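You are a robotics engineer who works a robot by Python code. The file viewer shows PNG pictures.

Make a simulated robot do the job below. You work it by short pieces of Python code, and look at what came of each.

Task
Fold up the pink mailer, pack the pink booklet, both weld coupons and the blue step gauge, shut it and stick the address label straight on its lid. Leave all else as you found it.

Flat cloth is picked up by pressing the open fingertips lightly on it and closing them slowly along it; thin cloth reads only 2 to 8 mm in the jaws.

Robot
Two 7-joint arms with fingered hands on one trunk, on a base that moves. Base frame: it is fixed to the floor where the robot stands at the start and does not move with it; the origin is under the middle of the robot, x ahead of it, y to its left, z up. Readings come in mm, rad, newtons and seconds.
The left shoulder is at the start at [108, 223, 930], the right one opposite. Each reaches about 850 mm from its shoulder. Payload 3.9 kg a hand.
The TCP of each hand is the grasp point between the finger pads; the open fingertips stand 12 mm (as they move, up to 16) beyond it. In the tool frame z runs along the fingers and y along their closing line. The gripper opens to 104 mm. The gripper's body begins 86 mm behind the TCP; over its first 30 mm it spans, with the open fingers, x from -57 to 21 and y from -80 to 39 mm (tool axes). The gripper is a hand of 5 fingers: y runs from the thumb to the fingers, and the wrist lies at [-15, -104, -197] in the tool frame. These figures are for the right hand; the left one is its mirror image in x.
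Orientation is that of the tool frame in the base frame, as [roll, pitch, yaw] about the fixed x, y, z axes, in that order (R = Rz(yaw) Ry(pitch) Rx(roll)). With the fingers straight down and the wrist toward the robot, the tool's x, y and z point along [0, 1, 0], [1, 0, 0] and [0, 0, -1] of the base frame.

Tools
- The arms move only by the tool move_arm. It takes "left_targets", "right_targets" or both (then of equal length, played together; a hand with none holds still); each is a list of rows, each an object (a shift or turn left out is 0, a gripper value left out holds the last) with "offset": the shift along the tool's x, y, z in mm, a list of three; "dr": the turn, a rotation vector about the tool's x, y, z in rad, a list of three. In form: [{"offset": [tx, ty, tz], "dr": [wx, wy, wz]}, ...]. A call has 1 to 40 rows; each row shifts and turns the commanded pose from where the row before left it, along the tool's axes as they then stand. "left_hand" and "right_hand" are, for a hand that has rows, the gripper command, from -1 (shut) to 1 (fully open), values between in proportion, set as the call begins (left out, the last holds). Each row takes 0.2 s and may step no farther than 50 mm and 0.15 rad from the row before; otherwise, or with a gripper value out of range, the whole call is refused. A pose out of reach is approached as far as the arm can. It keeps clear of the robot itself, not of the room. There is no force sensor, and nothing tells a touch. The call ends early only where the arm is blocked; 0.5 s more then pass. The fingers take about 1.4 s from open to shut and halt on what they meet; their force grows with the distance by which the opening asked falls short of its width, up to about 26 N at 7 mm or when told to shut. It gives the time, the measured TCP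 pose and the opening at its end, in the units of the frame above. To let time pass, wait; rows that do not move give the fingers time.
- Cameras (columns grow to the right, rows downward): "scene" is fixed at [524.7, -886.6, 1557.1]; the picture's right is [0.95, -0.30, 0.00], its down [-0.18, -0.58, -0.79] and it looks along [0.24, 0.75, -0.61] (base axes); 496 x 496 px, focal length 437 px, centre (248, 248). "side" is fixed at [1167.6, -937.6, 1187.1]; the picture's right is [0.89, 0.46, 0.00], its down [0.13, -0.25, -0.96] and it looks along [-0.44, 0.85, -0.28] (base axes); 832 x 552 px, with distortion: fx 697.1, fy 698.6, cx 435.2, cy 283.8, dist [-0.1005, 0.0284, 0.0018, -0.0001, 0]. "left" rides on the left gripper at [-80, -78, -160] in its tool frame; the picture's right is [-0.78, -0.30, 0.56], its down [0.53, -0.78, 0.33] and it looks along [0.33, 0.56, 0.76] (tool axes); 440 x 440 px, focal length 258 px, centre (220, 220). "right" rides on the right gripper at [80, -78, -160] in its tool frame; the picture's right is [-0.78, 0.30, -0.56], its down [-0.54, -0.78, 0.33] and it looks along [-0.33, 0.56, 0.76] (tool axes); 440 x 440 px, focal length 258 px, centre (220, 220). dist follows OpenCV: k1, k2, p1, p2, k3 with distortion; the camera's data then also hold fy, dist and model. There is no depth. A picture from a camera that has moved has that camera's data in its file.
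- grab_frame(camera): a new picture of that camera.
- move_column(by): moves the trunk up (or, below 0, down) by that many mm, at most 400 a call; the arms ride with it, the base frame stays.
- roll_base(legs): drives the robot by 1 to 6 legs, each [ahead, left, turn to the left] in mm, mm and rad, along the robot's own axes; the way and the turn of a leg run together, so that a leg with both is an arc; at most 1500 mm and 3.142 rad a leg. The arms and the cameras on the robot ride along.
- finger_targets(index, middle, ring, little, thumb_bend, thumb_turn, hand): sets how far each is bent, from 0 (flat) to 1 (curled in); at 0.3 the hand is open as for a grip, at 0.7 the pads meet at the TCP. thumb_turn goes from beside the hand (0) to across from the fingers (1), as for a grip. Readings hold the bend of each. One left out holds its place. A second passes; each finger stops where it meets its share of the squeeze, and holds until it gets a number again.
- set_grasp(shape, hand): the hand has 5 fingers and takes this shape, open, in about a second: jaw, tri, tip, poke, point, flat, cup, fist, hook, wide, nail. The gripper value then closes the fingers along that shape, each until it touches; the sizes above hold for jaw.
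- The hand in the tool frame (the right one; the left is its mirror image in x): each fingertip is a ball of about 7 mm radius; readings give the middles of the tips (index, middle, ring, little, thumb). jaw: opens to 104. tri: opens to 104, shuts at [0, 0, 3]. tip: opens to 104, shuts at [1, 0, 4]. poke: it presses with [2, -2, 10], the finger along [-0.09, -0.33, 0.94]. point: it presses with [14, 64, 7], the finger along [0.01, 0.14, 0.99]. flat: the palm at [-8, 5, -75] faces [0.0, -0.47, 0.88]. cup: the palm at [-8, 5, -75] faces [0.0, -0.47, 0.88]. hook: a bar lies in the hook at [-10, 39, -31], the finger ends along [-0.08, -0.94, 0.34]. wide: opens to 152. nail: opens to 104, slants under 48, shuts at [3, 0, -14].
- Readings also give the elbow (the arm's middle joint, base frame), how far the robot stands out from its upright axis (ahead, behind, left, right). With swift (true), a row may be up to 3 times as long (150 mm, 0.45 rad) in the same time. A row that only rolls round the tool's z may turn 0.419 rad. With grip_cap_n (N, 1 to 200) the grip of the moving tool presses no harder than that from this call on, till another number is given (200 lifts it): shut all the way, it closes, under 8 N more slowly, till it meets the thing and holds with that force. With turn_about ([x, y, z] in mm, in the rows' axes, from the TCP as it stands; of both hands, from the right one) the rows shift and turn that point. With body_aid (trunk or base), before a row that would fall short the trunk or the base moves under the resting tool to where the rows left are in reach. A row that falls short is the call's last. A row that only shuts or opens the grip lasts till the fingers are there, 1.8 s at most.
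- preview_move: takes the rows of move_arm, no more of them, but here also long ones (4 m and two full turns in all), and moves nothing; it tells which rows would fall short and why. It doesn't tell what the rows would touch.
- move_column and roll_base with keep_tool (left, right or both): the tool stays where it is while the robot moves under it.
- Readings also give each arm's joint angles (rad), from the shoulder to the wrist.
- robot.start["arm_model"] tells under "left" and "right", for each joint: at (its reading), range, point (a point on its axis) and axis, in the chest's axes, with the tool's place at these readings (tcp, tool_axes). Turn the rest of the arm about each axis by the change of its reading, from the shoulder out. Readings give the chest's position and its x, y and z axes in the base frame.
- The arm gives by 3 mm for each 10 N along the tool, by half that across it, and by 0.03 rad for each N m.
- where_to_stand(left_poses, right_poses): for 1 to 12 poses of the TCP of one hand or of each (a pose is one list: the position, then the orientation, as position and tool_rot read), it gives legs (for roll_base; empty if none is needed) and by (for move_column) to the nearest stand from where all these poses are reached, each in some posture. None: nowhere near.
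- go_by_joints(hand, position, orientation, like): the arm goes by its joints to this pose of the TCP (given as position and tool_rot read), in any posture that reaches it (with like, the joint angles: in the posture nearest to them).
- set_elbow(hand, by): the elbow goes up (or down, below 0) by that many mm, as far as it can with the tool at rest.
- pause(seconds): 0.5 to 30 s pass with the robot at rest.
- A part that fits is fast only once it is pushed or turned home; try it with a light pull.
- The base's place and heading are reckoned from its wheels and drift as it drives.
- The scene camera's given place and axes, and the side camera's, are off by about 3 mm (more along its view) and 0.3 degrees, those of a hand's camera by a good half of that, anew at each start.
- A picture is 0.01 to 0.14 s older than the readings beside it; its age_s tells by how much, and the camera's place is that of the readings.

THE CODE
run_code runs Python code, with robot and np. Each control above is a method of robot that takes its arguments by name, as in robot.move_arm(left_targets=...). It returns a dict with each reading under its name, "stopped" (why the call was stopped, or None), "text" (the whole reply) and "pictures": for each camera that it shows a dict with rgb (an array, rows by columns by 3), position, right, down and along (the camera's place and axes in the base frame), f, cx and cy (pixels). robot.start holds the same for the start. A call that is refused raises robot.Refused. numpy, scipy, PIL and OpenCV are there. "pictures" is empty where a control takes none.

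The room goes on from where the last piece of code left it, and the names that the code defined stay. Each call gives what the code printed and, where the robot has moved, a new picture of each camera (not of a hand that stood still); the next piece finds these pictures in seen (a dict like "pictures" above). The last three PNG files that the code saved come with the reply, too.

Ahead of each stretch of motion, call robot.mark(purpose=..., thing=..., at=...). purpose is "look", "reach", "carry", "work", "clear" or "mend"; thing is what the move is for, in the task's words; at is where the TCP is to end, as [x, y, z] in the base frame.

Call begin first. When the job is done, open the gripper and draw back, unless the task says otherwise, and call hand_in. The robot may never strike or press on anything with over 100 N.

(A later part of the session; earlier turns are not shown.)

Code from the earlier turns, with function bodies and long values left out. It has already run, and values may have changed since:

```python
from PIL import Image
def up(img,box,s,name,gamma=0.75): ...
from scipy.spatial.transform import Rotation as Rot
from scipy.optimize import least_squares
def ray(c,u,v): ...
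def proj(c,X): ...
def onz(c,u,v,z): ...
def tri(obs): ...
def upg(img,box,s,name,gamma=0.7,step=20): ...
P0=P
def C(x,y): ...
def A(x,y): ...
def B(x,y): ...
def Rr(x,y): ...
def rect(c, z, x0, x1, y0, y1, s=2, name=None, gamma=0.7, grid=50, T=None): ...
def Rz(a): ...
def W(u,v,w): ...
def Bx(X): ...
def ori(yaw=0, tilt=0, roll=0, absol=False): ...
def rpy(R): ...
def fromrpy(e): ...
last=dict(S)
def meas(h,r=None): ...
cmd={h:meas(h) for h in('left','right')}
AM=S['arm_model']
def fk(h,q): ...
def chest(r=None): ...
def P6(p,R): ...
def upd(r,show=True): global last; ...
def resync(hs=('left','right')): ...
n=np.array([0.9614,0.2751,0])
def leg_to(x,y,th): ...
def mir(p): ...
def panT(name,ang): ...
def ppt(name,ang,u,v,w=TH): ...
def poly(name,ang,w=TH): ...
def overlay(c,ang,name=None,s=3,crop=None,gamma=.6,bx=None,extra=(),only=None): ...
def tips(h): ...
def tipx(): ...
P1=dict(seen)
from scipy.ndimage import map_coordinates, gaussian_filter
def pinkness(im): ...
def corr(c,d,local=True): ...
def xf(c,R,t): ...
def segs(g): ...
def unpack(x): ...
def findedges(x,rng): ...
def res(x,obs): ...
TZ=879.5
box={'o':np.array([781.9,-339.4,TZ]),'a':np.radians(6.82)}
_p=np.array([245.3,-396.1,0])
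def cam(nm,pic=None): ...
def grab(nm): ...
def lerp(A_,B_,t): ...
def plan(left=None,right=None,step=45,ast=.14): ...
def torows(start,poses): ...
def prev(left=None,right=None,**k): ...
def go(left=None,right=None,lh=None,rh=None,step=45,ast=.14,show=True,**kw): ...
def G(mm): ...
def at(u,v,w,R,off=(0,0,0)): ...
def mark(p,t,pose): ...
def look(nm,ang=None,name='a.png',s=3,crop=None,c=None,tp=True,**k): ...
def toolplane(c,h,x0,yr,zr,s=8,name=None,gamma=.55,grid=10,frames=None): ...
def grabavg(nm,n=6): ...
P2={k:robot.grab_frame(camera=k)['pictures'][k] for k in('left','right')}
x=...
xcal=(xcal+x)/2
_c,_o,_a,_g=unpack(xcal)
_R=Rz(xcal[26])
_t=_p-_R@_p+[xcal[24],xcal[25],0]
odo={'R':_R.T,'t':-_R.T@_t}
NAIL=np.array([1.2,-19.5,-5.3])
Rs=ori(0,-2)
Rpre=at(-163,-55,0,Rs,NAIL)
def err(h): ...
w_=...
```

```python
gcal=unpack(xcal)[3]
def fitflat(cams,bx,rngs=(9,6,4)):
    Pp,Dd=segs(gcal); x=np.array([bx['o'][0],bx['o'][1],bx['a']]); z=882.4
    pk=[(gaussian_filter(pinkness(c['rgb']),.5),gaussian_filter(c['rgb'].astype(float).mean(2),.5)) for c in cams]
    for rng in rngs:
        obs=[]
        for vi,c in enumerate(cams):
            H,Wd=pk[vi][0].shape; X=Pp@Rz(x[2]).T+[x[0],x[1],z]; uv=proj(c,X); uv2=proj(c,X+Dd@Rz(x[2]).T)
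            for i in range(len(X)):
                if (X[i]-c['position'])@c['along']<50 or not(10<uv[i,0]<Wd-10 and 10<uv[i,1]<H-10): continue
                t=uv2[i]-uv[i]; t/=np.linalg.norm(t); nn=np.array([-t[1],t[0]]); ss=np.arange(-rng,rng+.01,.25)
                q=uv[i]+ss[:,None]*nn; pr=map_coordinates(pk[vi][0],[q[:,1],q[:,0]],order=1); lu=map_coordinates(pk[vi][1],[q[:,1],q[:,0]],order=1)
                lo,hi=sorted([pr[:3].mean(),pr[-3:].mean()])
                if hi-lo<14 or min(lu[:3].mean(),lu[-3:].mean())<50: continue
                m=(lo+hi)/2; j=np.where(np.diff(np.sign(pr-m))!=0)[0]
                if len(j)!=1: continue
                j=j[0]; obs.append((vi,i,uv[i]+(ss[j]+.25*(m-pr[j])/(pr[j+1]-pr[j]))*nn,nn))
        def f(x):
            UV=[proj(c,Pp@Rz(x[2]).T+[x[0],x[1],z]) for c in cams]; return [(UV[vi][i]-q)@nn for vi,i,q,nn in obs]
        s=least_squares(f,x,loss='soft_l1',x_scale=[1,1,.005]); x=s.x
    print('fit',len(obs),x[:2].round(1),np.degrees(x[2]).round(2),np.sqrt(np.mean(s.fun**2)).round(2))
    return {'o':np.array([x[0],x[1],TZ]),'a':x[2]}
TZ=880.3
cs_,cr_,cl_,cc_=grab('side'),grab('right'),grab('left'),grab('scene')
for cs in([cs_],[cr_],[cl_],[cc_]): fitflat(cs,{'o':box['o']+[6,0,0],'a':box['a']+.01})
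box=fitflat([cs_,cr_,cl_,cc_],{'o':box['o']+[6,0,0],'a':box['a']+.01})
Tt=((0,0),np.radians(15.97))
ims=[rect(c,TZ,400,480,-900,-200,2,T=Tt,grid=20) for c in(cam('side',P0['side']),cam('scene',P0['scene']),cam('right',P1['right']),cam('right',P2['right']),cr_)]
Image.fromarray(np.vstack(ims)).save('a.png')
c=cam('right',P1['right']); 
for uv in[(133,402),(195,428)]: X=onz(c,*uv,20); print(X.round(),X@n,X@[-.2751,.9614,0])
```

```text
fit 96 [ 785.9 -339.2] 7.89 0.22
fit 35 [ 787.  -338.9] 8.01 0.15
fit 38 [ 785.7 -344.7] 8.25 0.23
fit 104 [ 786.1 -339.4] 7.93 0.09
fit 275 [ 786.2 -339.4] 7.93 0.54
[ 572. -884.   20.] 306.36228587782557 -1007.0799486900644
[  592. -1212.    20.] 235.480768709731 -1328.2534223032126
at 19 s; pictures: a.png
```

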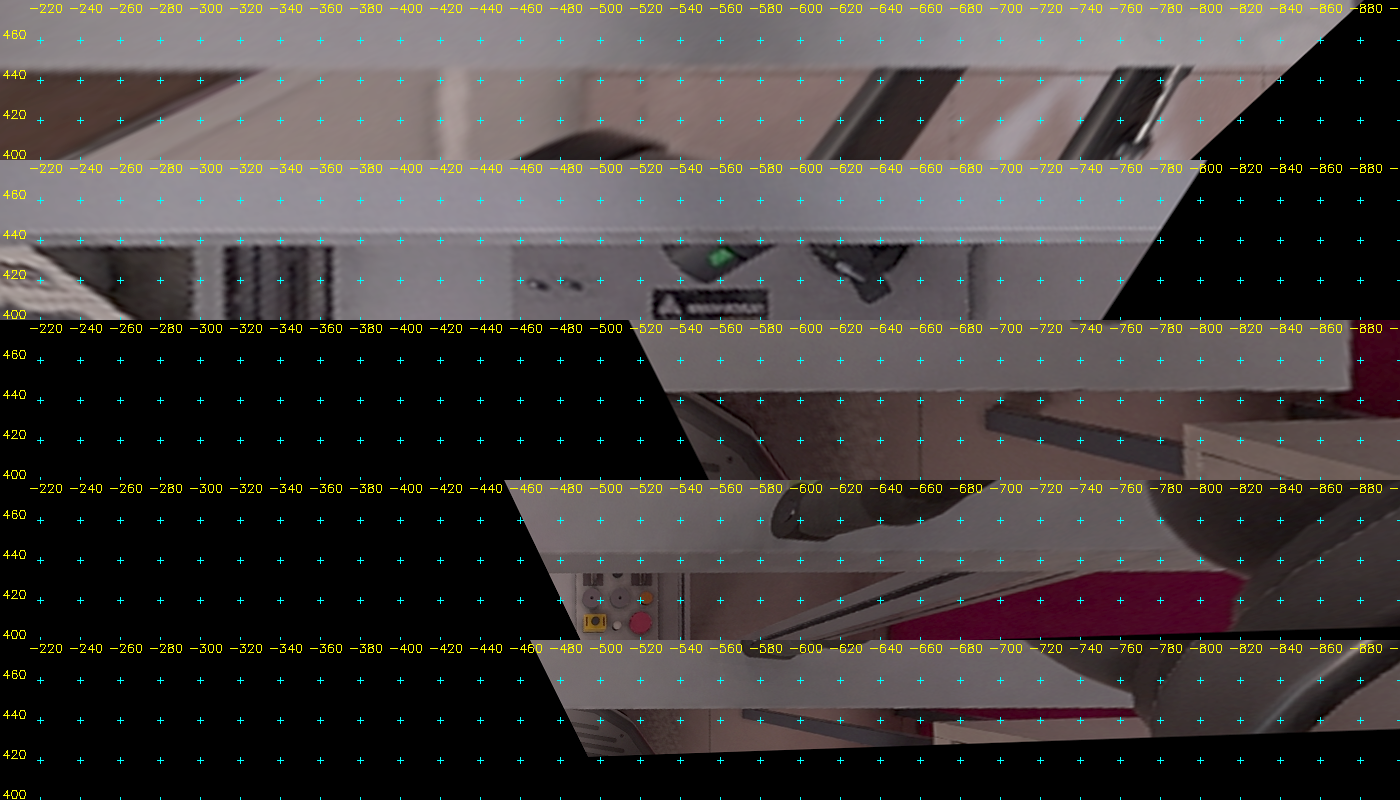

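```python
TZ=879.5; box['o'][2]=TZ
EDGE=445.; aT=np.radians(15.97); nT=np.array([np.cos(aT),np.sin(aT),0]); tT=np.array([-np.sin(aT),np.cos(aT),0])
c1,c2=cam('right',P1['right']),cr_
print('cabinet corner',tri([(c1,195,411),(c2,283,421)]))
box2={'o':nT*(EDGE+77.5-32)+tT*(box['o']@tT)+[0,0,TZ],'a':aT}; print(box2)
def inbox(b,f):
    global box
    o=box; box=b
    try: return f()
    finally: box=o
Rside=inbox(box2,lambda: at(110,-290,70,ori(60)))
Lh=at(-33,45,28,ori(-12))
lw=[at(8,69,26,ori(-77)),Lh]; rw=[at(-115,-85,35,ori(8)),Rside]
prev(lw,rw)
mark('reach','pink mailer',Lh)
go(lw,rw,step=[30,45])
upd(robot.finger_targets(hand='left',index=.27,middle=.27,ring=.27,little=.27,thumb_bend=.53),False)
print(last['left_fingertips']); print(Bx(tips('left')).round(1))
```

```text
cabinet corner (array([ 635.4, -828. ,  585.2]), [0.7, 0.7])
{'o': array([ 620.86749326, -386.741233  ,  879.5       ]), 'a': np.float64(0.27872908154349446)}
11 rows: right hand would fall short: row 8, 9, 10, 11 (row 8: joint 7 at its end (1 is at the shoulder); short by 25.0 mm and 0.122 rad; another posture of the arm reaches the last pose; with body_aid the robot looks for a place from which the rows are in reach)
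left fingertips at the last pose, as now bent (base frame): [[782.0, -309.0, 904.0], [783.0, -292.0, 905.0], [786.0, -276.0, 908.0], [789.0, -260.0, 920.0], [711.0, -298.0, 905.0]]
right fingertips at the last pose, as now bent (base frame): [[800.0, -648.0, 994.0], [815.0, -641.0, 997.0], [829.0, -649.0, 1004.0], [841.0, -653.0, 1011.0], [799.0, -663.0, 964.0]]
t 21.6 stopped: None
left box [-20.6  52.9  27.7] err(box) [12.4  7.9 -0.3] rot 21.8 w 59.5 q [ 1.5   0.57 -1.67  1.71  1.02 -0.92  0.77] elb [ 499.   16. 1150.]
right box [ -62.7 -203.6   54.6] err(box) [-41.9  92.2 -15.4] rot 26.8 w 18.9 q [ 1.92  0.98 -2.15  1.87 -1.58  0.58 -2.99] elb [ 509. -855. 1232.]
[[-6.0, 55.2, 2.6], [10.6, 64.2, 3.1], [27.6, 63.9, -0.8], [43.0, 57.5, -18.5], [-0.6, -29.7, 3.6]]
[[ 22.   17.2  25.1]
 [ 38.7  26.   24.6]
 [ 47.9  40.3  28.5]
 [ 51.1  56.6  46.3]
 [-45.6  68.9  24.1]]
at 23 s; pictures: scene, right, left, side
```

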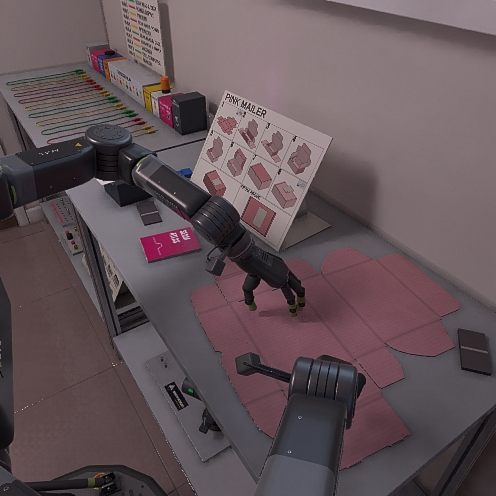

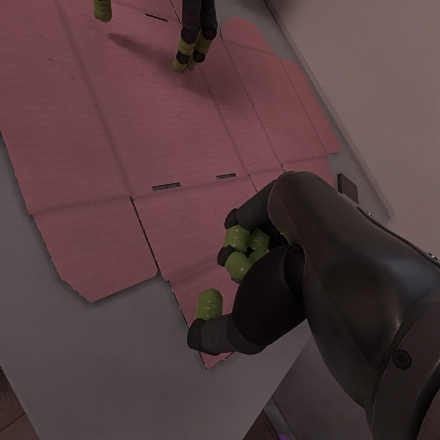

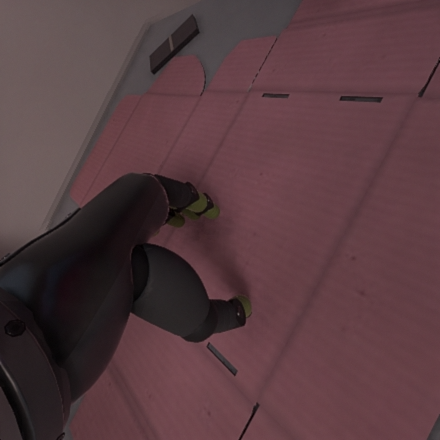

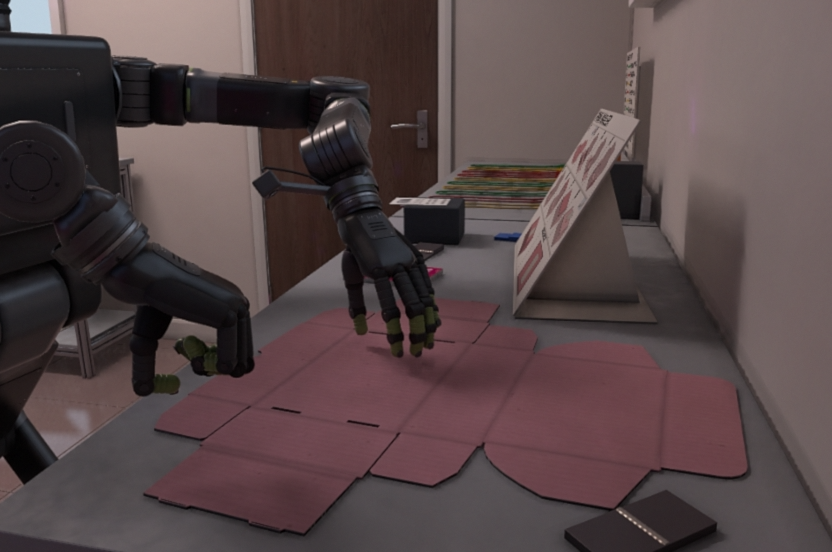

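```python
resync()
def go(left=None,right=None,lh=None,rh=None,step=45,ast=.14,show=True,check=True,**kw):
    pl=plan(left,right,step,ast); n_=len(next(iter(pl.values())))
    for i in range(0,n_,40):
        a={h+'_targets':torows(cmd[h],w[i:i+40]) for h,w in pl.items()}
        if check:
            t=robot.preview_move(**a)['text']
            if not t.startswith('every row is in reach'): print(t); raise RuntimeError('preview refused')
        if lh is not None and i==0: a['left_hand']=float(lh)
        if rh is not None and i==0: a['right_hand']=float(rh)
        r=robot.move_arm(**a,**kw)
        for h,w in pl.items(): cmd[h]=w[i:i+40][-1]
        upd(r,show and (i+40>=n_ or r['stopped'] is not None))
        bad=[h for h in pl if np.linalg.norm(meas(h)[0]-cmd[h][0])>12]
        if r['stopped'] is not None or bad:
            print(r['text'][:600]); resync(list(pl)); raise RuntimeError('stopped/short: '+str(r['stopped']))
    return r
def fkw(h,q,ch=None):
    c,Rc=ch or chest(); p,R,pts,ax=fk(h,q); return c+Rc@p,Rc@R,pts@Rc.T+c
def ik(h,pose,q0,ch=None,elbz=None,wq=.02):
    lo,hi=np.array(AM[h]['range']).T; q0=np.clip(q0,lo+1e-3,hi-1e-3)
    def f(q):
        p,R,pts=fkw(h,q,ch); r=[(p-pose[0]),200*Rot.from_matrix(R.T@pose[1]).as_rotvec(),wq*50*(q-q0)[:3]]
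        if elbz is not None: r.append([(pts[3][2]-elbz)*.05])
        return np.concatenate(r)
    s=least_squares(f,q0,bounds=(lo,hi)); return s.x,np.linalg.norm(s.fun[:6]),fkw(h,s.x,ch)[2][3]
def flip(q):
    q=np.array(q,float); q[4]+=np.pi if q[4]<0 else -np.pi; q[5]*=-1; q[6]+=np.pi if q[6]<0 else -np.pi; return q
q=np.array(last['right_joint angles']); print(q,flip(q))
def chest_at(x,y,th):
    c,Rc=chest(); x0,y0,t0=last['robot x, y, heading']; R=Rz(th-t0); return R@(c-[x0,y0,0])+[x,y,0],R@Rc
st2=inbox(box2,lambda: W(-530,0,0)); ch2=chest_at(st2[0],st2[1],aT); print(st2)
ROD=np.array([12,105,-20.])
tests={'lid0':lambda:at(165,-100,10,ori(65),ROD),'lid1':lambda:at(45,-100,85,ori(80),ROD),'front0':lambda:at(-140,-50,-15,ori(10),ROD),'front1':lambda:at(-55,-50,55,ori(10),ROD),
'side0':lambda:at(-65,-190,-12,ori(0),ROD),'side1':lambda:at(-55,-130,65,ori(0),ROD),'pinch':lambda:at(0,-118,45,ori(90)),'tab':lambda:at(60,-150,50,ori(30))}
for k,f in tests.items():
    po=inbox(box2,f)
    for q0 in(q,flip(q)):
        s=ik('right',po,q0,ch2,elbz=1150); print(k,s[0].round(2),round(s[1],1),s[2].round())
tgt=inbox(box2,lambda: at(115,-290,90,ori(65)))
qt,e,el=ik('right',tgt,flip(q),elbz=1200); print(qt.round(2),e,el)
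for t in np.linspace(0,1,9):
    p,R,pts=fkw('right',q+(qt-q)*t); print(Bx(p).round(),Bx(p+R@[80,-78,-160]).round(),Bx(pts[5]).round())
```

```text
[ 1.922  0.976 -2.15   1.866 -1.585  0.578 -2.993] [ 1.922       0.976      -2.15        1.866       1.55659265 -0.578
  0.14859265]
[ 111.32237286 -532.56225438  879.5       ]
lid0 [ 1.86  0.44 -2.57  1.34 -1.62  0.01 -3.  ] 91.6 [ 509. -791. 1240.]
lid0 [ 1.5   0.22 -2.22  0.28  2.86 -1.1  -1.39] 0.2 [ 513. -714. 1136.]
lid1 [ 2.11  0.65 -2.57  1.76 -1.84  0.11 -3.  ] 103.0 [ 474. -861. 1296.]
lid1 [ 1.49  0.68 -1.5   1.11  2.05 -1.2  -1.09] 0.0 [ 497. -856. 1153.]
front0 [ 1.54  0.5  -2.17  2.46 -2.73  1.5  -1.11] 0.0 [ 511. -801. 1150.]
front0 [ 1.54  0.5  -2.17  2.46  0.41 -1.5   2.03] 0.0 [ 511. -801. 1150.]
front1 [ 1.51  0.66 -1.75  2.32 -2.44  1.43 -1.56] 0.0 [ 499. -851. 1151.]
front1 [ 1.51  0.66 -1.75  2.32  0.7  -1.43  1.58] 0.0 [ 499. -852. 1151.]
side0 [ 1.49  1.01 -2.03  2.37 -2.71  1.23 -1.46] 0.0 [ 442. -953. 1151.]
side0 [ 1.49  1.01 -2.03  2.37  0.43 -1.23  1.68] 0.0 [ 442. -953. 1151.]
side1 [ 1.49  0.84 -1.7   2.4  -2.43  1.5  -1.52] 0.0 [ 475. -905. 1152.]
side1 [ 1.49  0.84 -1.7   2.4   0.71 -1.5   1.63] 0.0 [ 475. -905. 1152.]
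pinch [ 2.09  0.48 -2.57  1.81 -1.85  0.03 -3.  ] 91.3 [ 487. -808. 1303.]
pinch [ 1.5   0.59 -1.59  1.26  2.07 -1.1  -1.06] 0.0 [ 505. -830. 1152.]
tab [ 1.5   0.68 -1.58  1.47 -1.86  0.87 -2.78] 0.0 [ 497. -855. 1152.]
tab [ 1.5   0.68 -1.58  1.47  1.28 -0.87  0.36] 0.0 [ 497. -856. 1152.]
[ 1.73  0.93 -1.83  1.25  2.28 -1.13 -1.17] 0.0016567495112789707 [ 527.12872747 -843.20418961 1201.64056655]
[ -64. -203.   55.] [-176. -194.  214.] [-134. -283.  252.]
[ -41. -141.  112.] [-120. -192.  283.] [-117. -294.  257.]
[  20. -133.  189.] [ -53. -244.  332.] [-101. -306.  262.]
[  92. -187.  244.] [  -6. -329.  335.] [ -86. -320.  267.]
[ 143. -278.  247.] [   2. -405.  293.] [ -72. -334.  272.]
[ 149. -362.  198.] [ -27. -439.  234.] [ -60. -349.  276.]
[ 111. -395.  127.] [ -70. -423.  195.] [ -49. -365.  280.]
[  47. -365.   79.] [-104. -379.  201.] [ -40. -382.  284.]
[ -16. -295.   90.] [-115. -346.  250.] [ -32. -399.  287.]
at 23 s; pictures: none, as the robot has not moved
```

```python
tgt=inbox(box2,lambda: at(176,-195,75,ori(70,5),ROD)); print(Bx(tgt[0]))
qt,e,el=ik('right',tgt,flip(q),elbz=1200); print(qt.round(2),e,el)
for t in np.linspace(0,1,9):
    p,R,pts=fkw('right',q+(qt-q)*t); print(Bx(p).round(),end=' ')
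mark('reach','pink mailer',tgt)
r=robot.go_by_joints(hand='right',position=tgt[0].tolist(),orientation=rpy(tgt[1]).tolist(),like=qt.tolist())
cmd['right']=tgt; upd(r)
upd(robot.set_grasp(shape='flat',hand='right'),False); print(last['right_fingertips'],last['right_bend']); print(last['left_fingertips'])
```

```text
[  21.72279223 -295.62659186   45.92475305]
[ 1.72  0.72 -2.14  0.89  2.75 -1.16 -1.59] 0.0019406787818382544 [ 567.46534652 -790.56208835 1200.16668243]
[ -64. -203.   55.] [ -34. -149.   98.] [  40. -150.  156.] [ 122. -217.  189.] [ 169. -318.  174.] [ 160. -403.  116.] [ 109. -425.   49.] [  53. -378.   16.] [  22. -296.   46.] t 29.2 stopped: None
left box [-20.7  52.8  28.1] err(box) [-0.1 -0.1  0.4] rot 0.0 w 77.2 q [ 1.5   0.56 -1.69  1.71  1.01 -0.9   0.78] elb [ 500.   16. 1155.]
right box [  21.5 -296.7   46.5] err(box) [-0.2 -1.   0.6] rot 0.1 w 18.8 q [ 1.62  0.76 -1.93  0.9   2.56 -1.18 -1.53] elb [ 563. -799. 1189.]
[[12.0, 93.0, -20.3], [-12.0, 100.3, -12.8], [-32.0, 92.6, -19.0], [-52.8, 66.0, -26.7], [46.4, 53.7, -46.2]] [0.04, 0.05, 0.05, 0.16, 0.34, 0.2]
[[-7.1, 61.7, 2.2], [10.6, 64.2, 3.1], [27.6, 63.9, -0.8], [43.9, 57.7, -20.2], [-0.6, -29.7, 3.6]]
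at 30 s; pictures: scene, right, left, side
```

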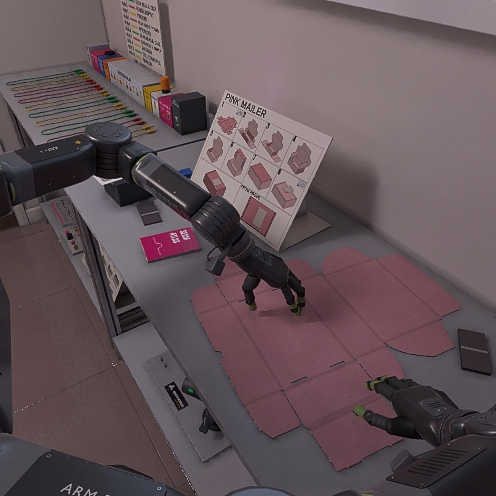

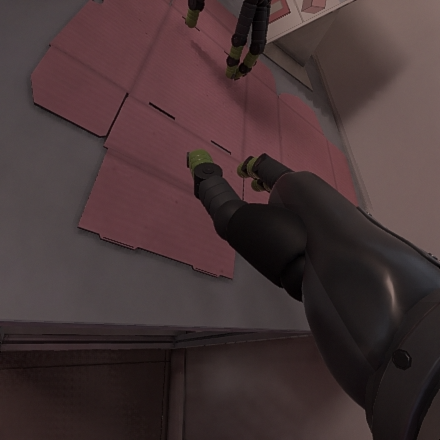

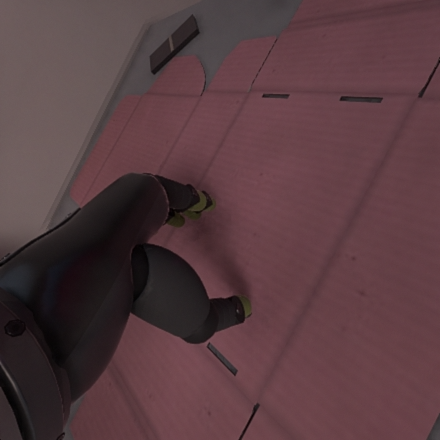

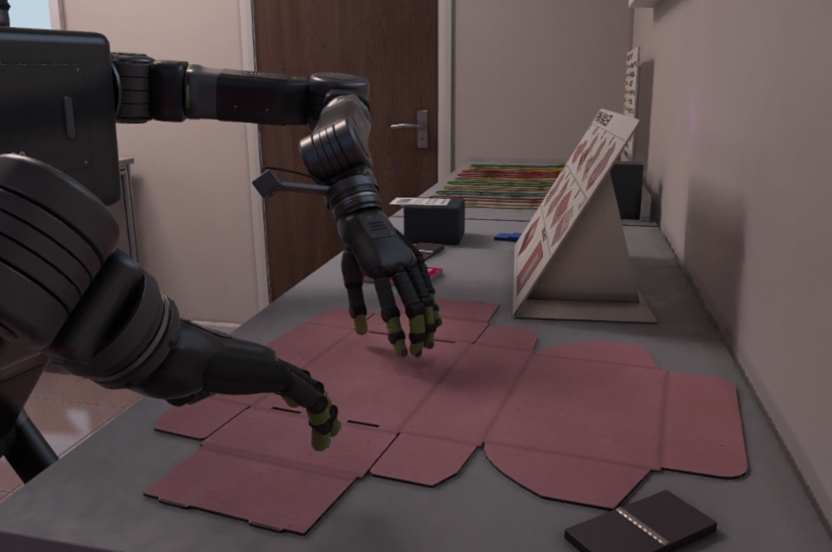

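```python
LT=np.array([-0.6,-29.7,3.6])
Rl=ori(-25,-1.4)
hold0=at(-63,55,8.2,Rl,LT)
mark('reach','pink mailer',hold0)
go([at(-63,55,16,Rl,LT),hold0],step=[15,5])
print(last['left_fingertips']); print(Bx(tips('left')).round(1))
def rel(pose,b=None):
    b=b or box; return Rz(b['a']).T@(pose[0]-b['o']),Rz(b['a']).T@pose[1]
def ab(rp,b=None):
    b=b or box; return b['o']+Rz(b['a'])@rp[0],Rz(b['a'])@rp[1]
def mixb(b1,b2,t): return {'o':b1['o']+(b2['o']-b1['o'])*t,'a':b1['a']+(b2['a']-b1['a'])*t}
hrel=rel(hold0); box1=dict(box)
mark('carry','pink mailer',ab(hrel,box2))
bm=mixb(box1,box2,.4)
go([ab(hrel,bm)],step=15)
print(last['left_fingertips']); print(bm)
box=fitflat([grab('scene'),grab('side')],bm)
look('scene',{},'a.png',3,tp=False);
```

```text
t 31.4 stopped: None
left box [-35.7  43.1  15. ] err(box) [0.1 0.1 3.9] rot 0.8 w 77.1 q [ 1.47  0.53 -1.67  1.77  0.88 -1.04  1.03] elb [ 508.    6. 1139.]
right box [  21.3 -296.6   46.9] err(box) [-0.4 -1.   1. ] rot 0.2 w 0.0 q [ 1.64  0.76 -1.93  0.92  2.56 -1.19 -1.51] elb [ 561. -801. 1184.]
[[-7.1, 61.7, 2.2], [10.6, 64.2, 3.1], [27.6, 63.9, -0.8], [43.9, 57.7, -20.2], [-0.6, -29.7, 3.6]]
[[ 17.3  10.7  12.1]
 [ 27.   25.8  11.2]
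 [ 33.9  41.3  15.2]
 [ 35.3  58.6  34.7]
 [-62.9  55.   11.7]]
t 33.0 stopped: None
left box [-105.    30.7   14.4] err(box) [ 1.2 -0.5  3.3] rot 0.9 w 78.8 q [ 1.45  0.53 -1.68  2.02  0.75 -1.23  1.29] elb [ 506.    8. 1134.]
right box [  21.3 -296.7   47. ] err(box) [-0.4 -1.1  1.1] rot 0.2 w 0.0 q [ 1.65  0.76 -1.93  0.92  2.56 -1.19 -1.51] elb [ 561. -801. 1184.]
[[-7.1, 61.7, 2.2], [9.8, 63.4, 5.2], [27.6, 63.9, -0.8], [43.9, 57.7, -20.2], [-7.8, -31.7, 5.7]]
{'o': array([ 720.05170612, -358.35681198,  879.5       ]), 'a': np.float64(0.19451895922462484)}
fit 42 [ 718.9 -350.7] 10.2 1.14
at 33 s; pictures: scene, right, left, side, a.png
```

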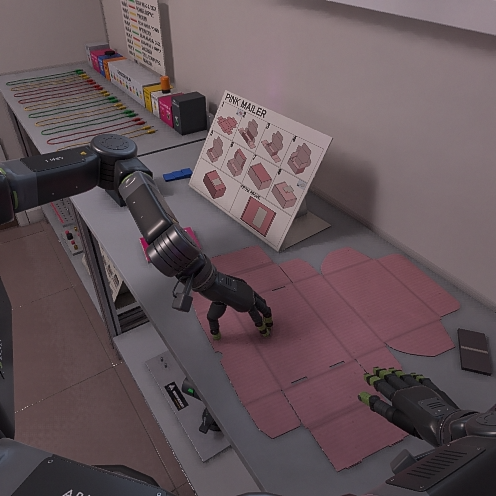

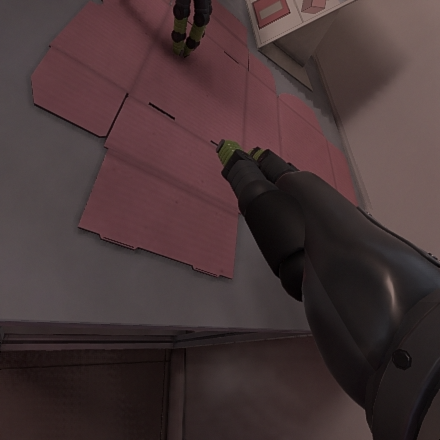

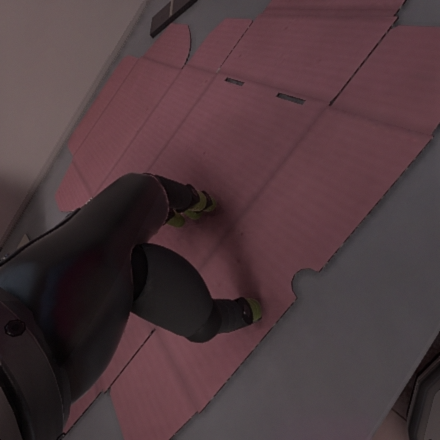

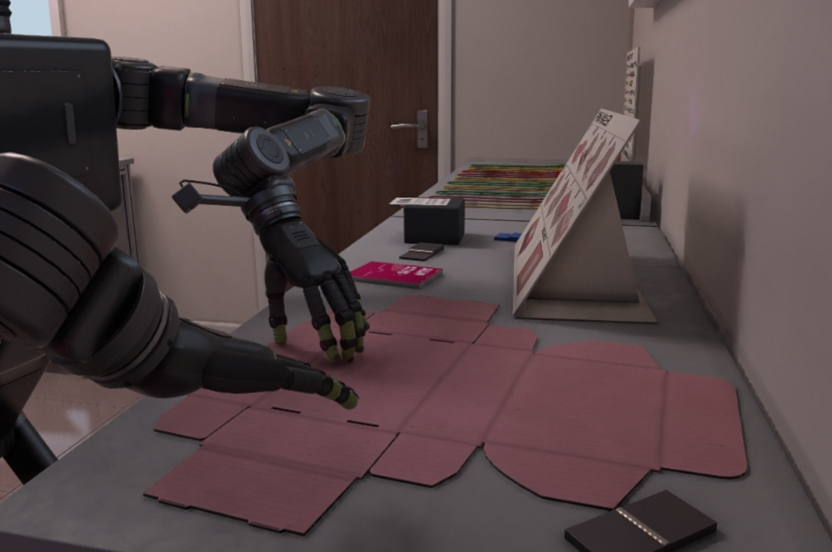

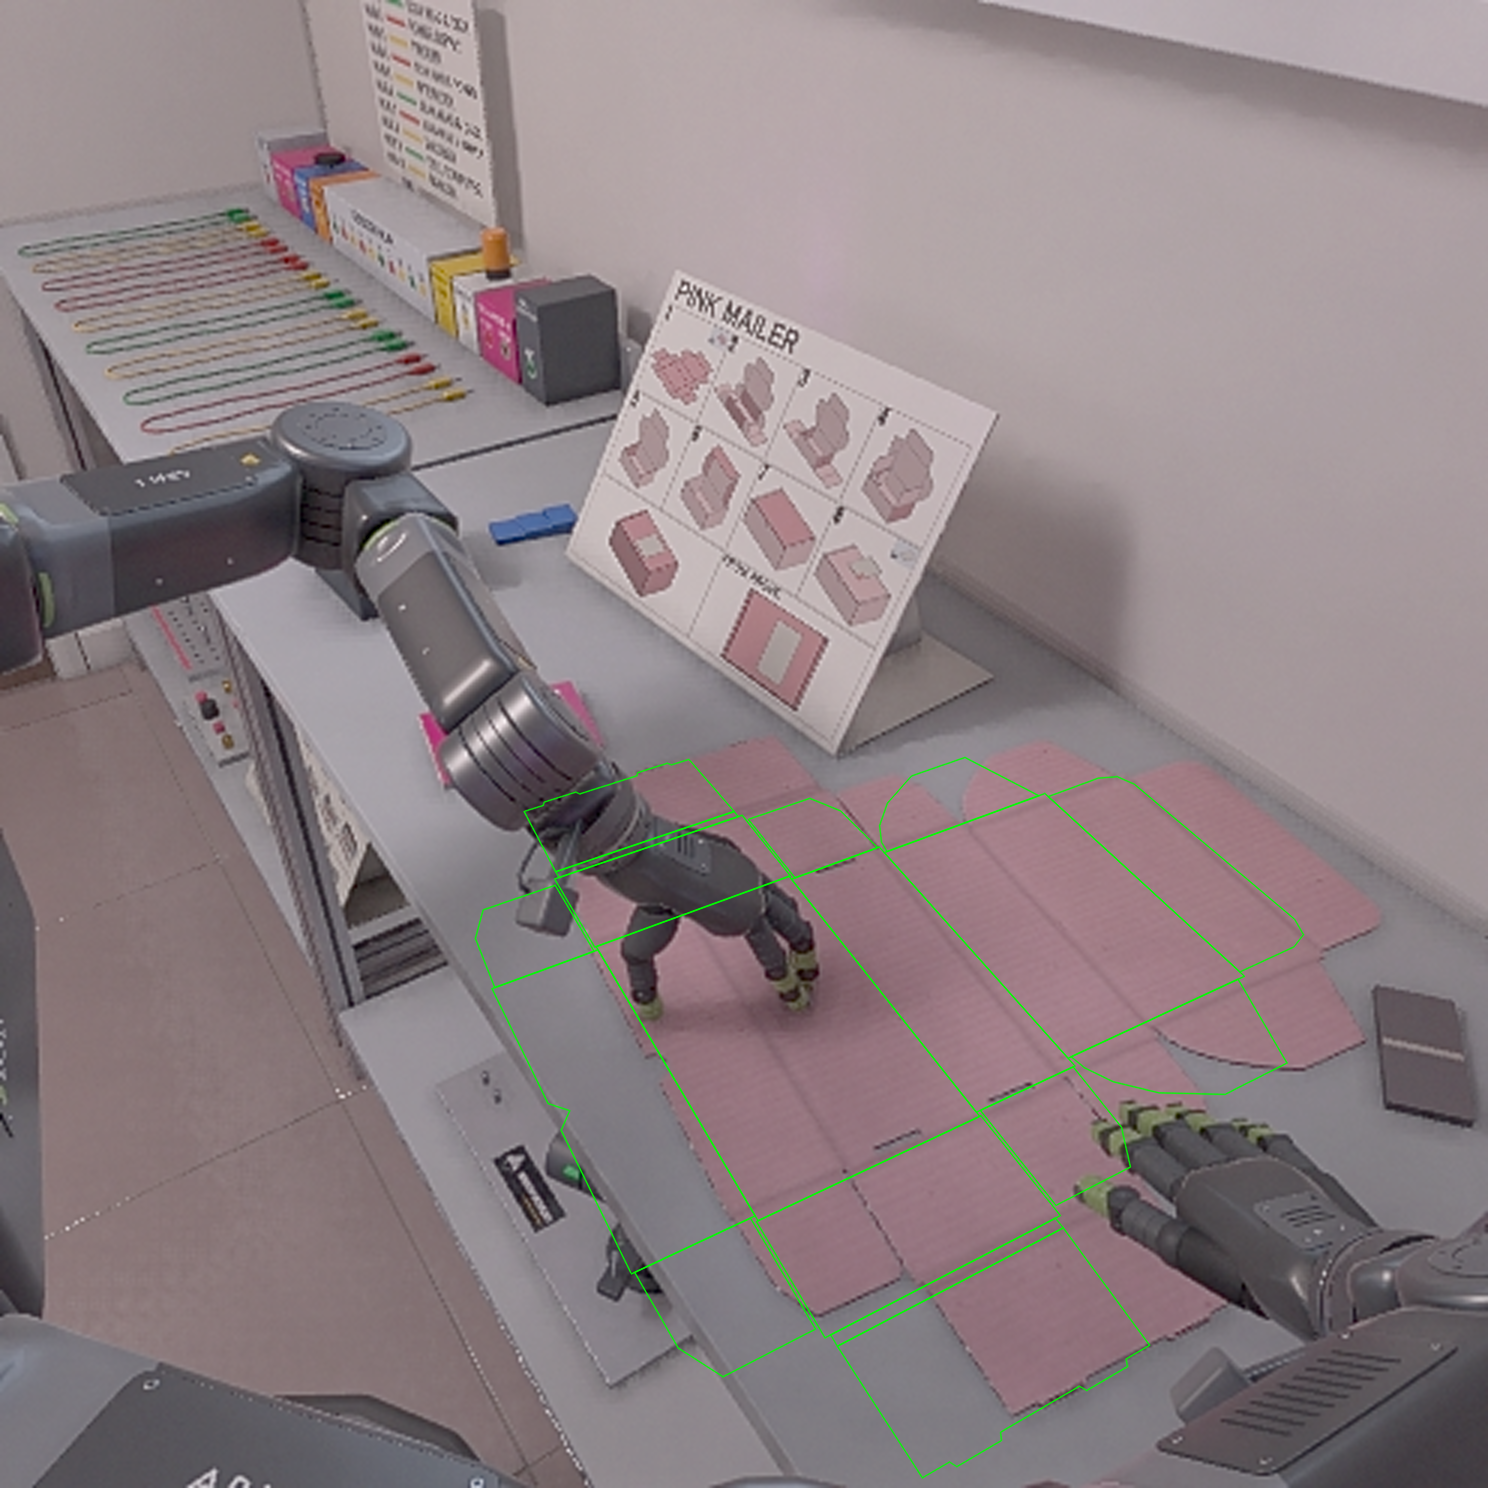

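```python
box=fitflat([grab('scene'),grab('side')],box1)
print(last['right_fingertips'],last['right_bend'])
LM=np.array([10.6,64.2,3.1]); RM=np.array(last['right_fingertips'][1])
Rlh=ori(-3,-5); Rrh=ori(5,-35)
p_,R_=cmd['left']
lw=[(p_+[0,0,18],R_),at(158,157,26,Rlh,LM),at(162,157,14,Rlh,LM),at(162,157,8.5,Rlh,LM)]
rw=[None,at(92,-240,28,Rrh,RM),at(88,-240,13,Rrh,RM),at(88,-240,6,Rrh,RM)]
rw[0]=lerp(cmd['right'],rw[1],.15)
mark('mend','pink mailer',lw[-1])
go(lw,rw,step=[20,45,12,5])
print(Bx(tips('left')).round(1)); print(Bx(tips('right')).round(1))
look('scene',{},'a.png',4,(200,180,496,496),tp=False); look('left',{},'b.png',3);look('right',{},'c.png',3);
```

```text
fit 213 [ 785.7 -339.5] 7.96 0.12
[[11.6, 96.6, -24.7], [-10.7, 106.0, -20.1], [-33.5, 98.0, -24.1], [-54.4, 75.3, -37.0], [40.4, 57.5, -47.2]] [0.0, 0.0, 0.0, 0.0, 0.7, 0.0]
t 36.5 stopped: None
left box [ 97.4 150.8  17.7] err(box) [-0.5  1.1  0.5] rot 0.3 w 77.1 q [ 1.47  0.48 -1.6   1.21  1.08 -1.04  0.86] elb [ 516.   -8. 1144.]
right box [ -11.7 -235.4   50.9] err(box) [-0.7  2.5  0.6] rot 0.3 w 0.0 q [ 1.84  0.55 -2.14  1.17  1.93 -1.22  0.4 ] elb [ 586. -739. 1241.]
[[158.3 140.7  10.3]
 [162.8 159.    9.5]
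 [162.4 175.3  13. ]
 [158.7 191.9  32.8]
 [ 66.2 147.6  17.3]]
[[  80.3 -215.3   16. ]
 [  87.4 -237.     6.8]
 [  85.2 -260.1   14.5]
 [  75.8 -282.    38. ]
 [  58.6 -188.5   56.9]]
at 37 s; pictures: scene, right, left, side, a.png, b.png, c.png
```

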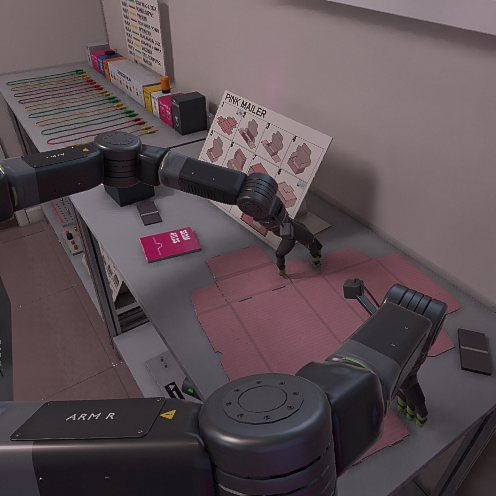

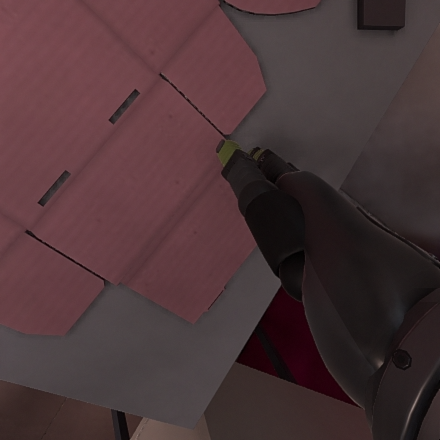

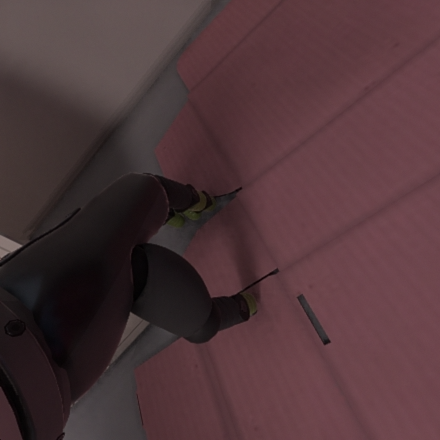

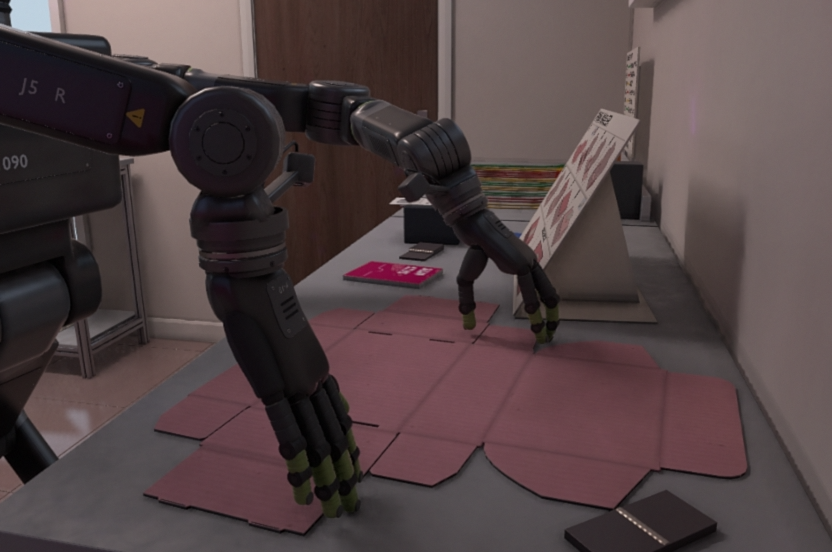

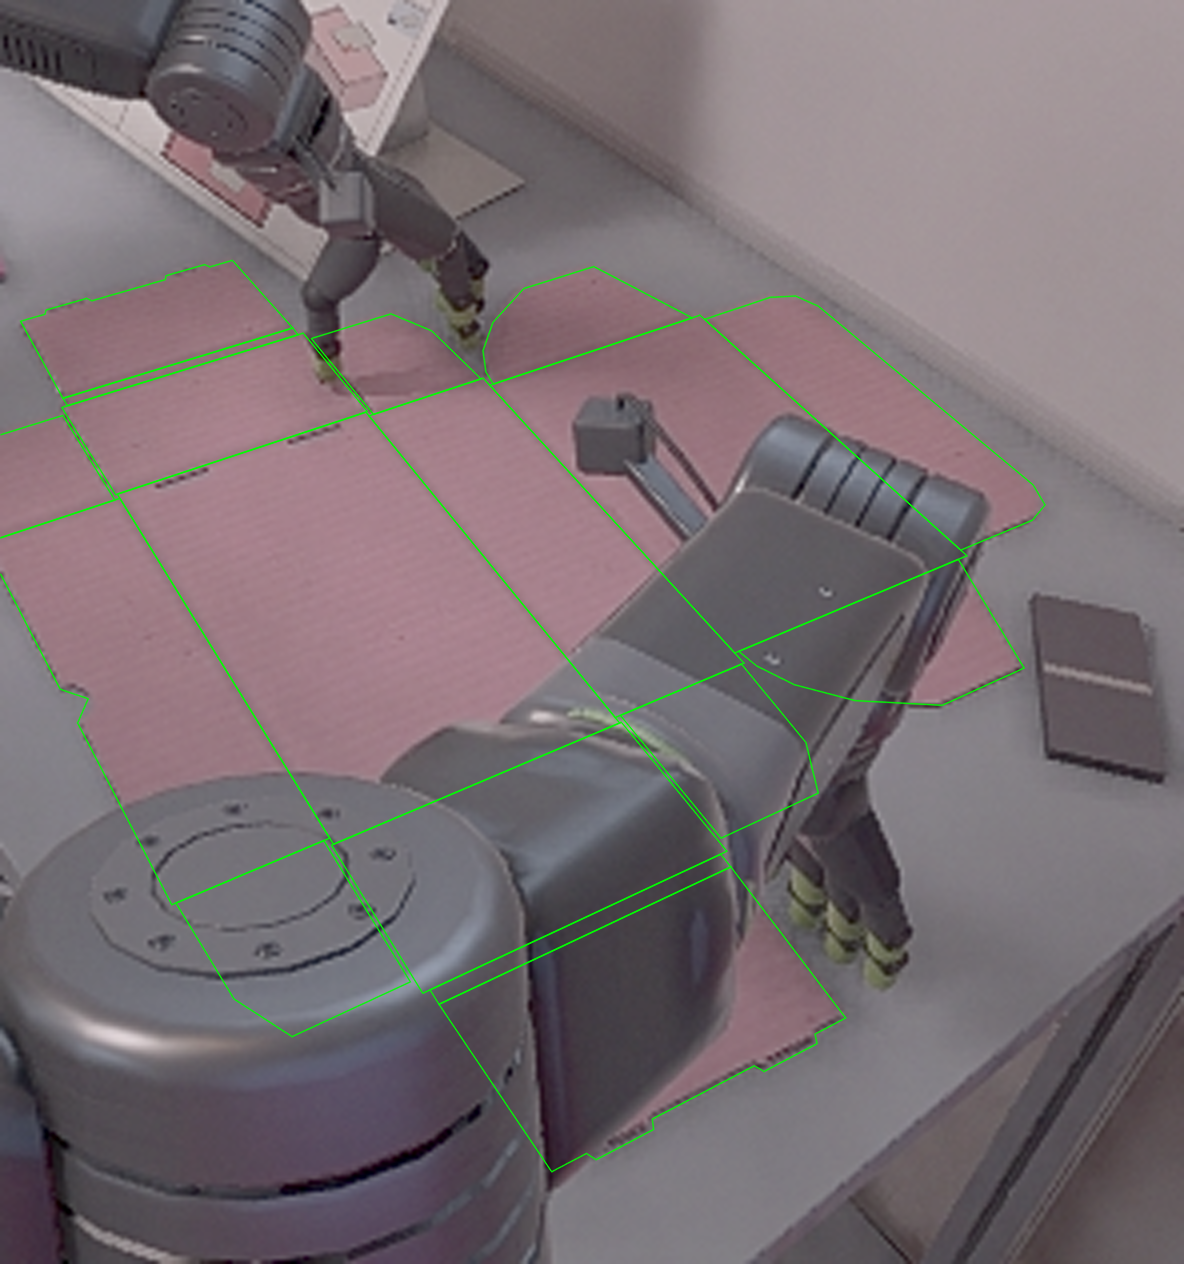

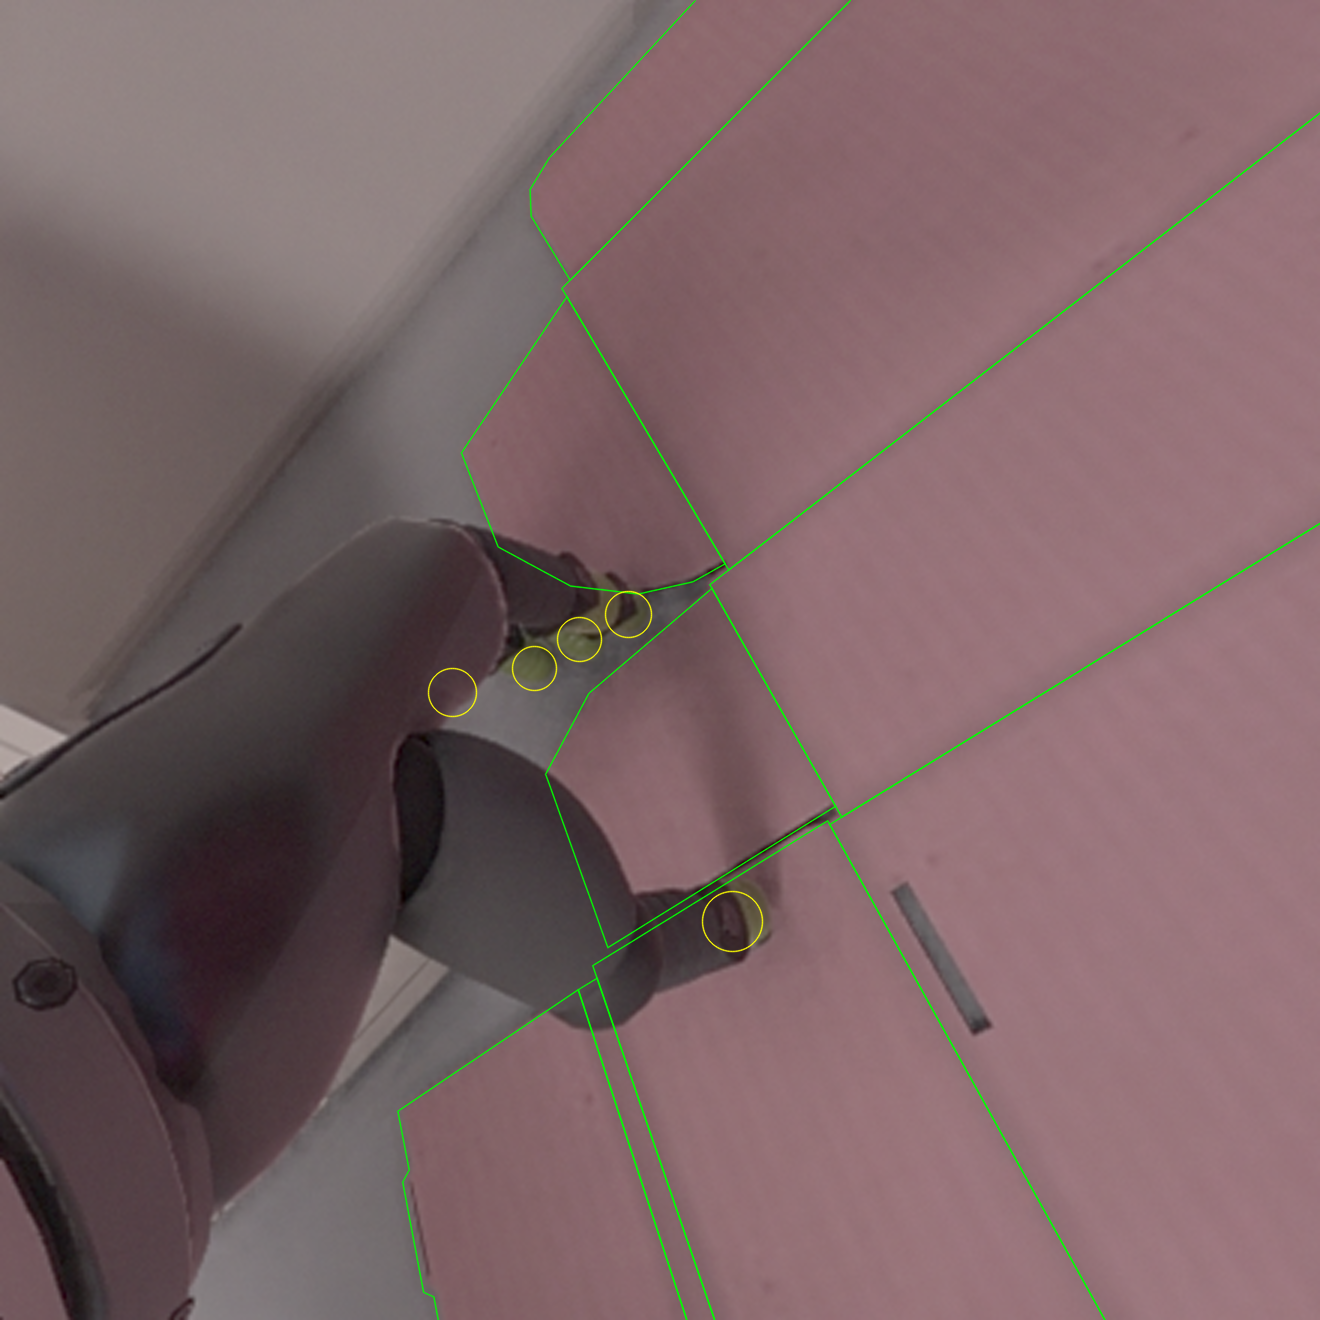

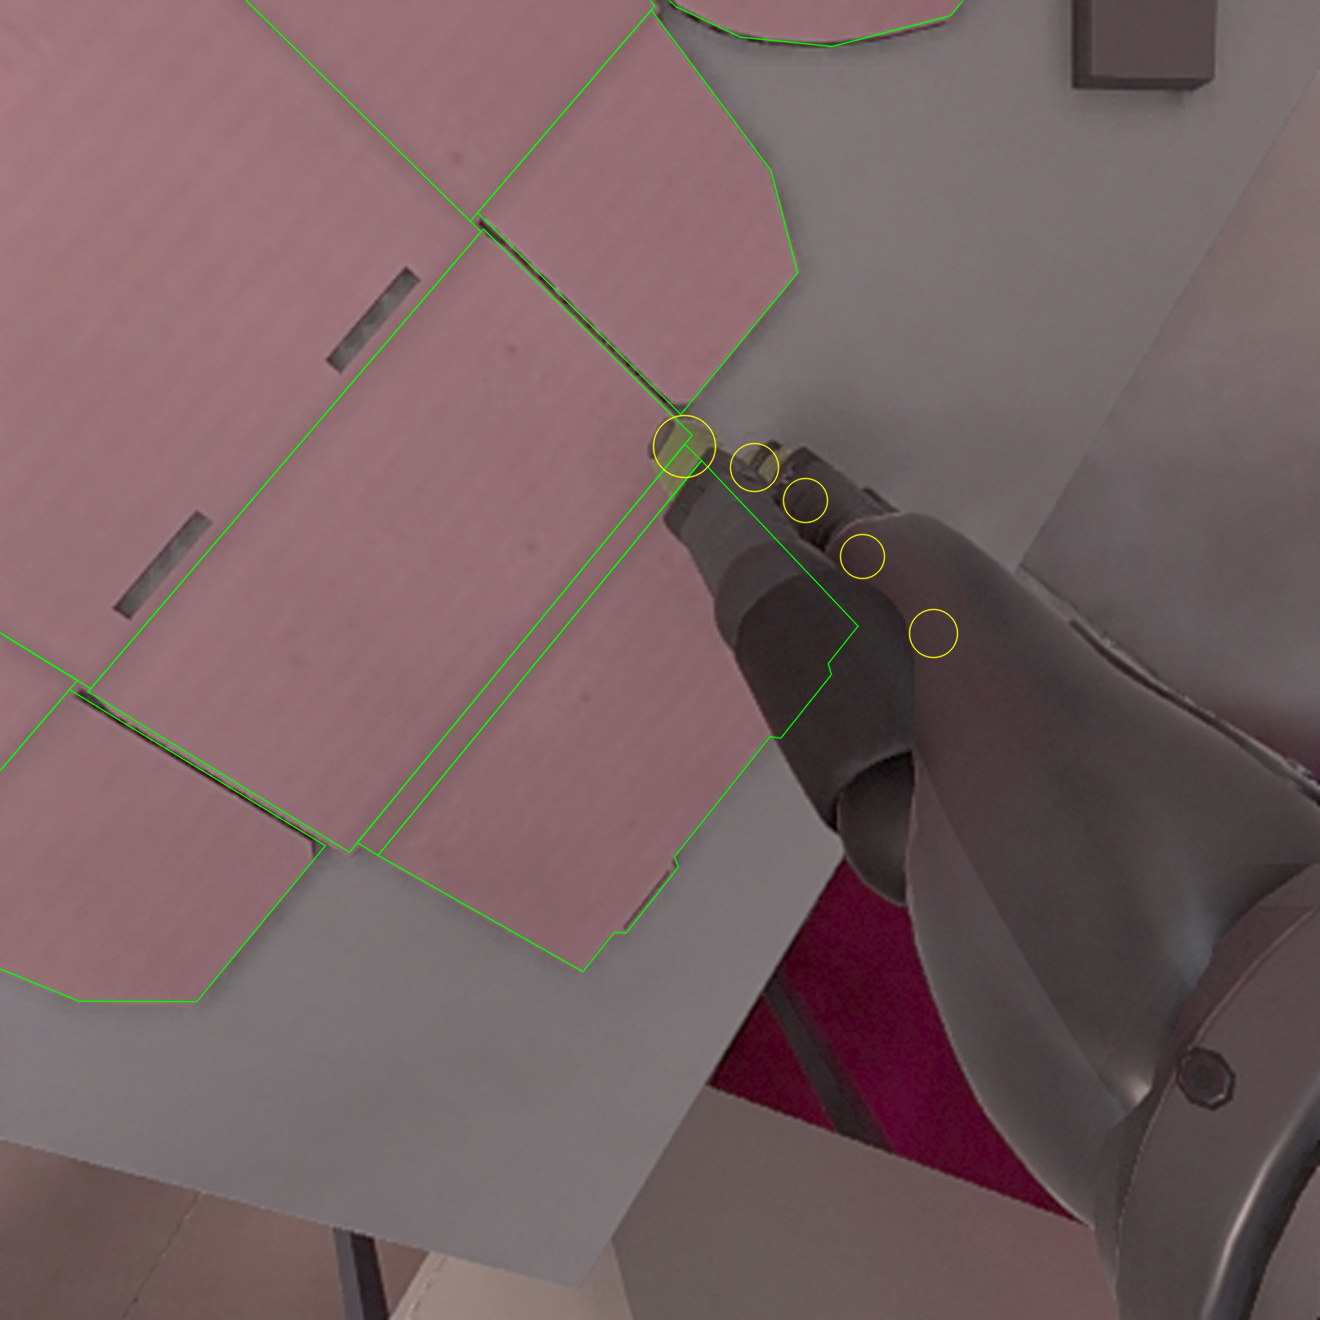

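```python
box1=dict(box); box2={'o':nT*(EDGE+77.5-32)+tT*(box['o']@tT)+[0,0,TZ],'a':aT}
go([at(161,157,6.8,Rlh,LM)],[at(86,-240,4,Rrh,RM)],step=5)
hl=rel(at(159.5,157,6.8,Rlh,LM)); hr=rel(at(78.5,-240,4,Rrh,RM))
mark('carry','pink mailer',ab(hl,box2))
bm=mixb(box1,box2,.3)
go([ab(hl),ab(hl,bm)],[ab(hr),ab(hr,bm)],step=[4,12])
print(bm)
look('side',{},'a.png',2,tp=False,bx=bm); look('left',{},'b.png',2,bx=bm);look('right',{},'c.png',2,bx=bm);
```

```text
t 37.2 stopped: None
left box [ 96.5 149.5  16.2] err(box) [-0.4 -0.3  0.7] rot 0.4 w 77.1 q [ 1.47  0.48 -1.6   1.22  1.07 -1.04  0.87] elb [ 518.   -8. 1143.]
right box [ -11.3 -236.5   50. ] err(box) [1.6 1.4 1.7] rot 0.6 w 0.0 q [ 1.84  0.55 -2.14  1.18  1.92 -1.21  0.41] elb [ 588. -742. 1240.]
t 39.2 stopped: None
left box [ 38.7 146.8  17.3] err(box) [0.6 0.4 1.8] rot 0.6 w 77.0 q [ 1.46  0.6  -1.61  1.53  0.95 -1.14  1.1 ] elb [ 494.   26. 1141.]
right box [ -60.  -244.9   49.8] err(box) [1.3 0.9 1.5] rot 0.8 w 0.0 q [ 1.9   0.69 -2.16  1.45  1.84 -1.18  0.5 ] elb [ 563. -783. 1248.]
{'o': array([ 736.27484682, -353.63825801,  879.5       ]), 'a': np.float64(0.18087950655678817)}
at 39 s; pictures: scene, right, left, side, a.png, b.png, c.png
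```

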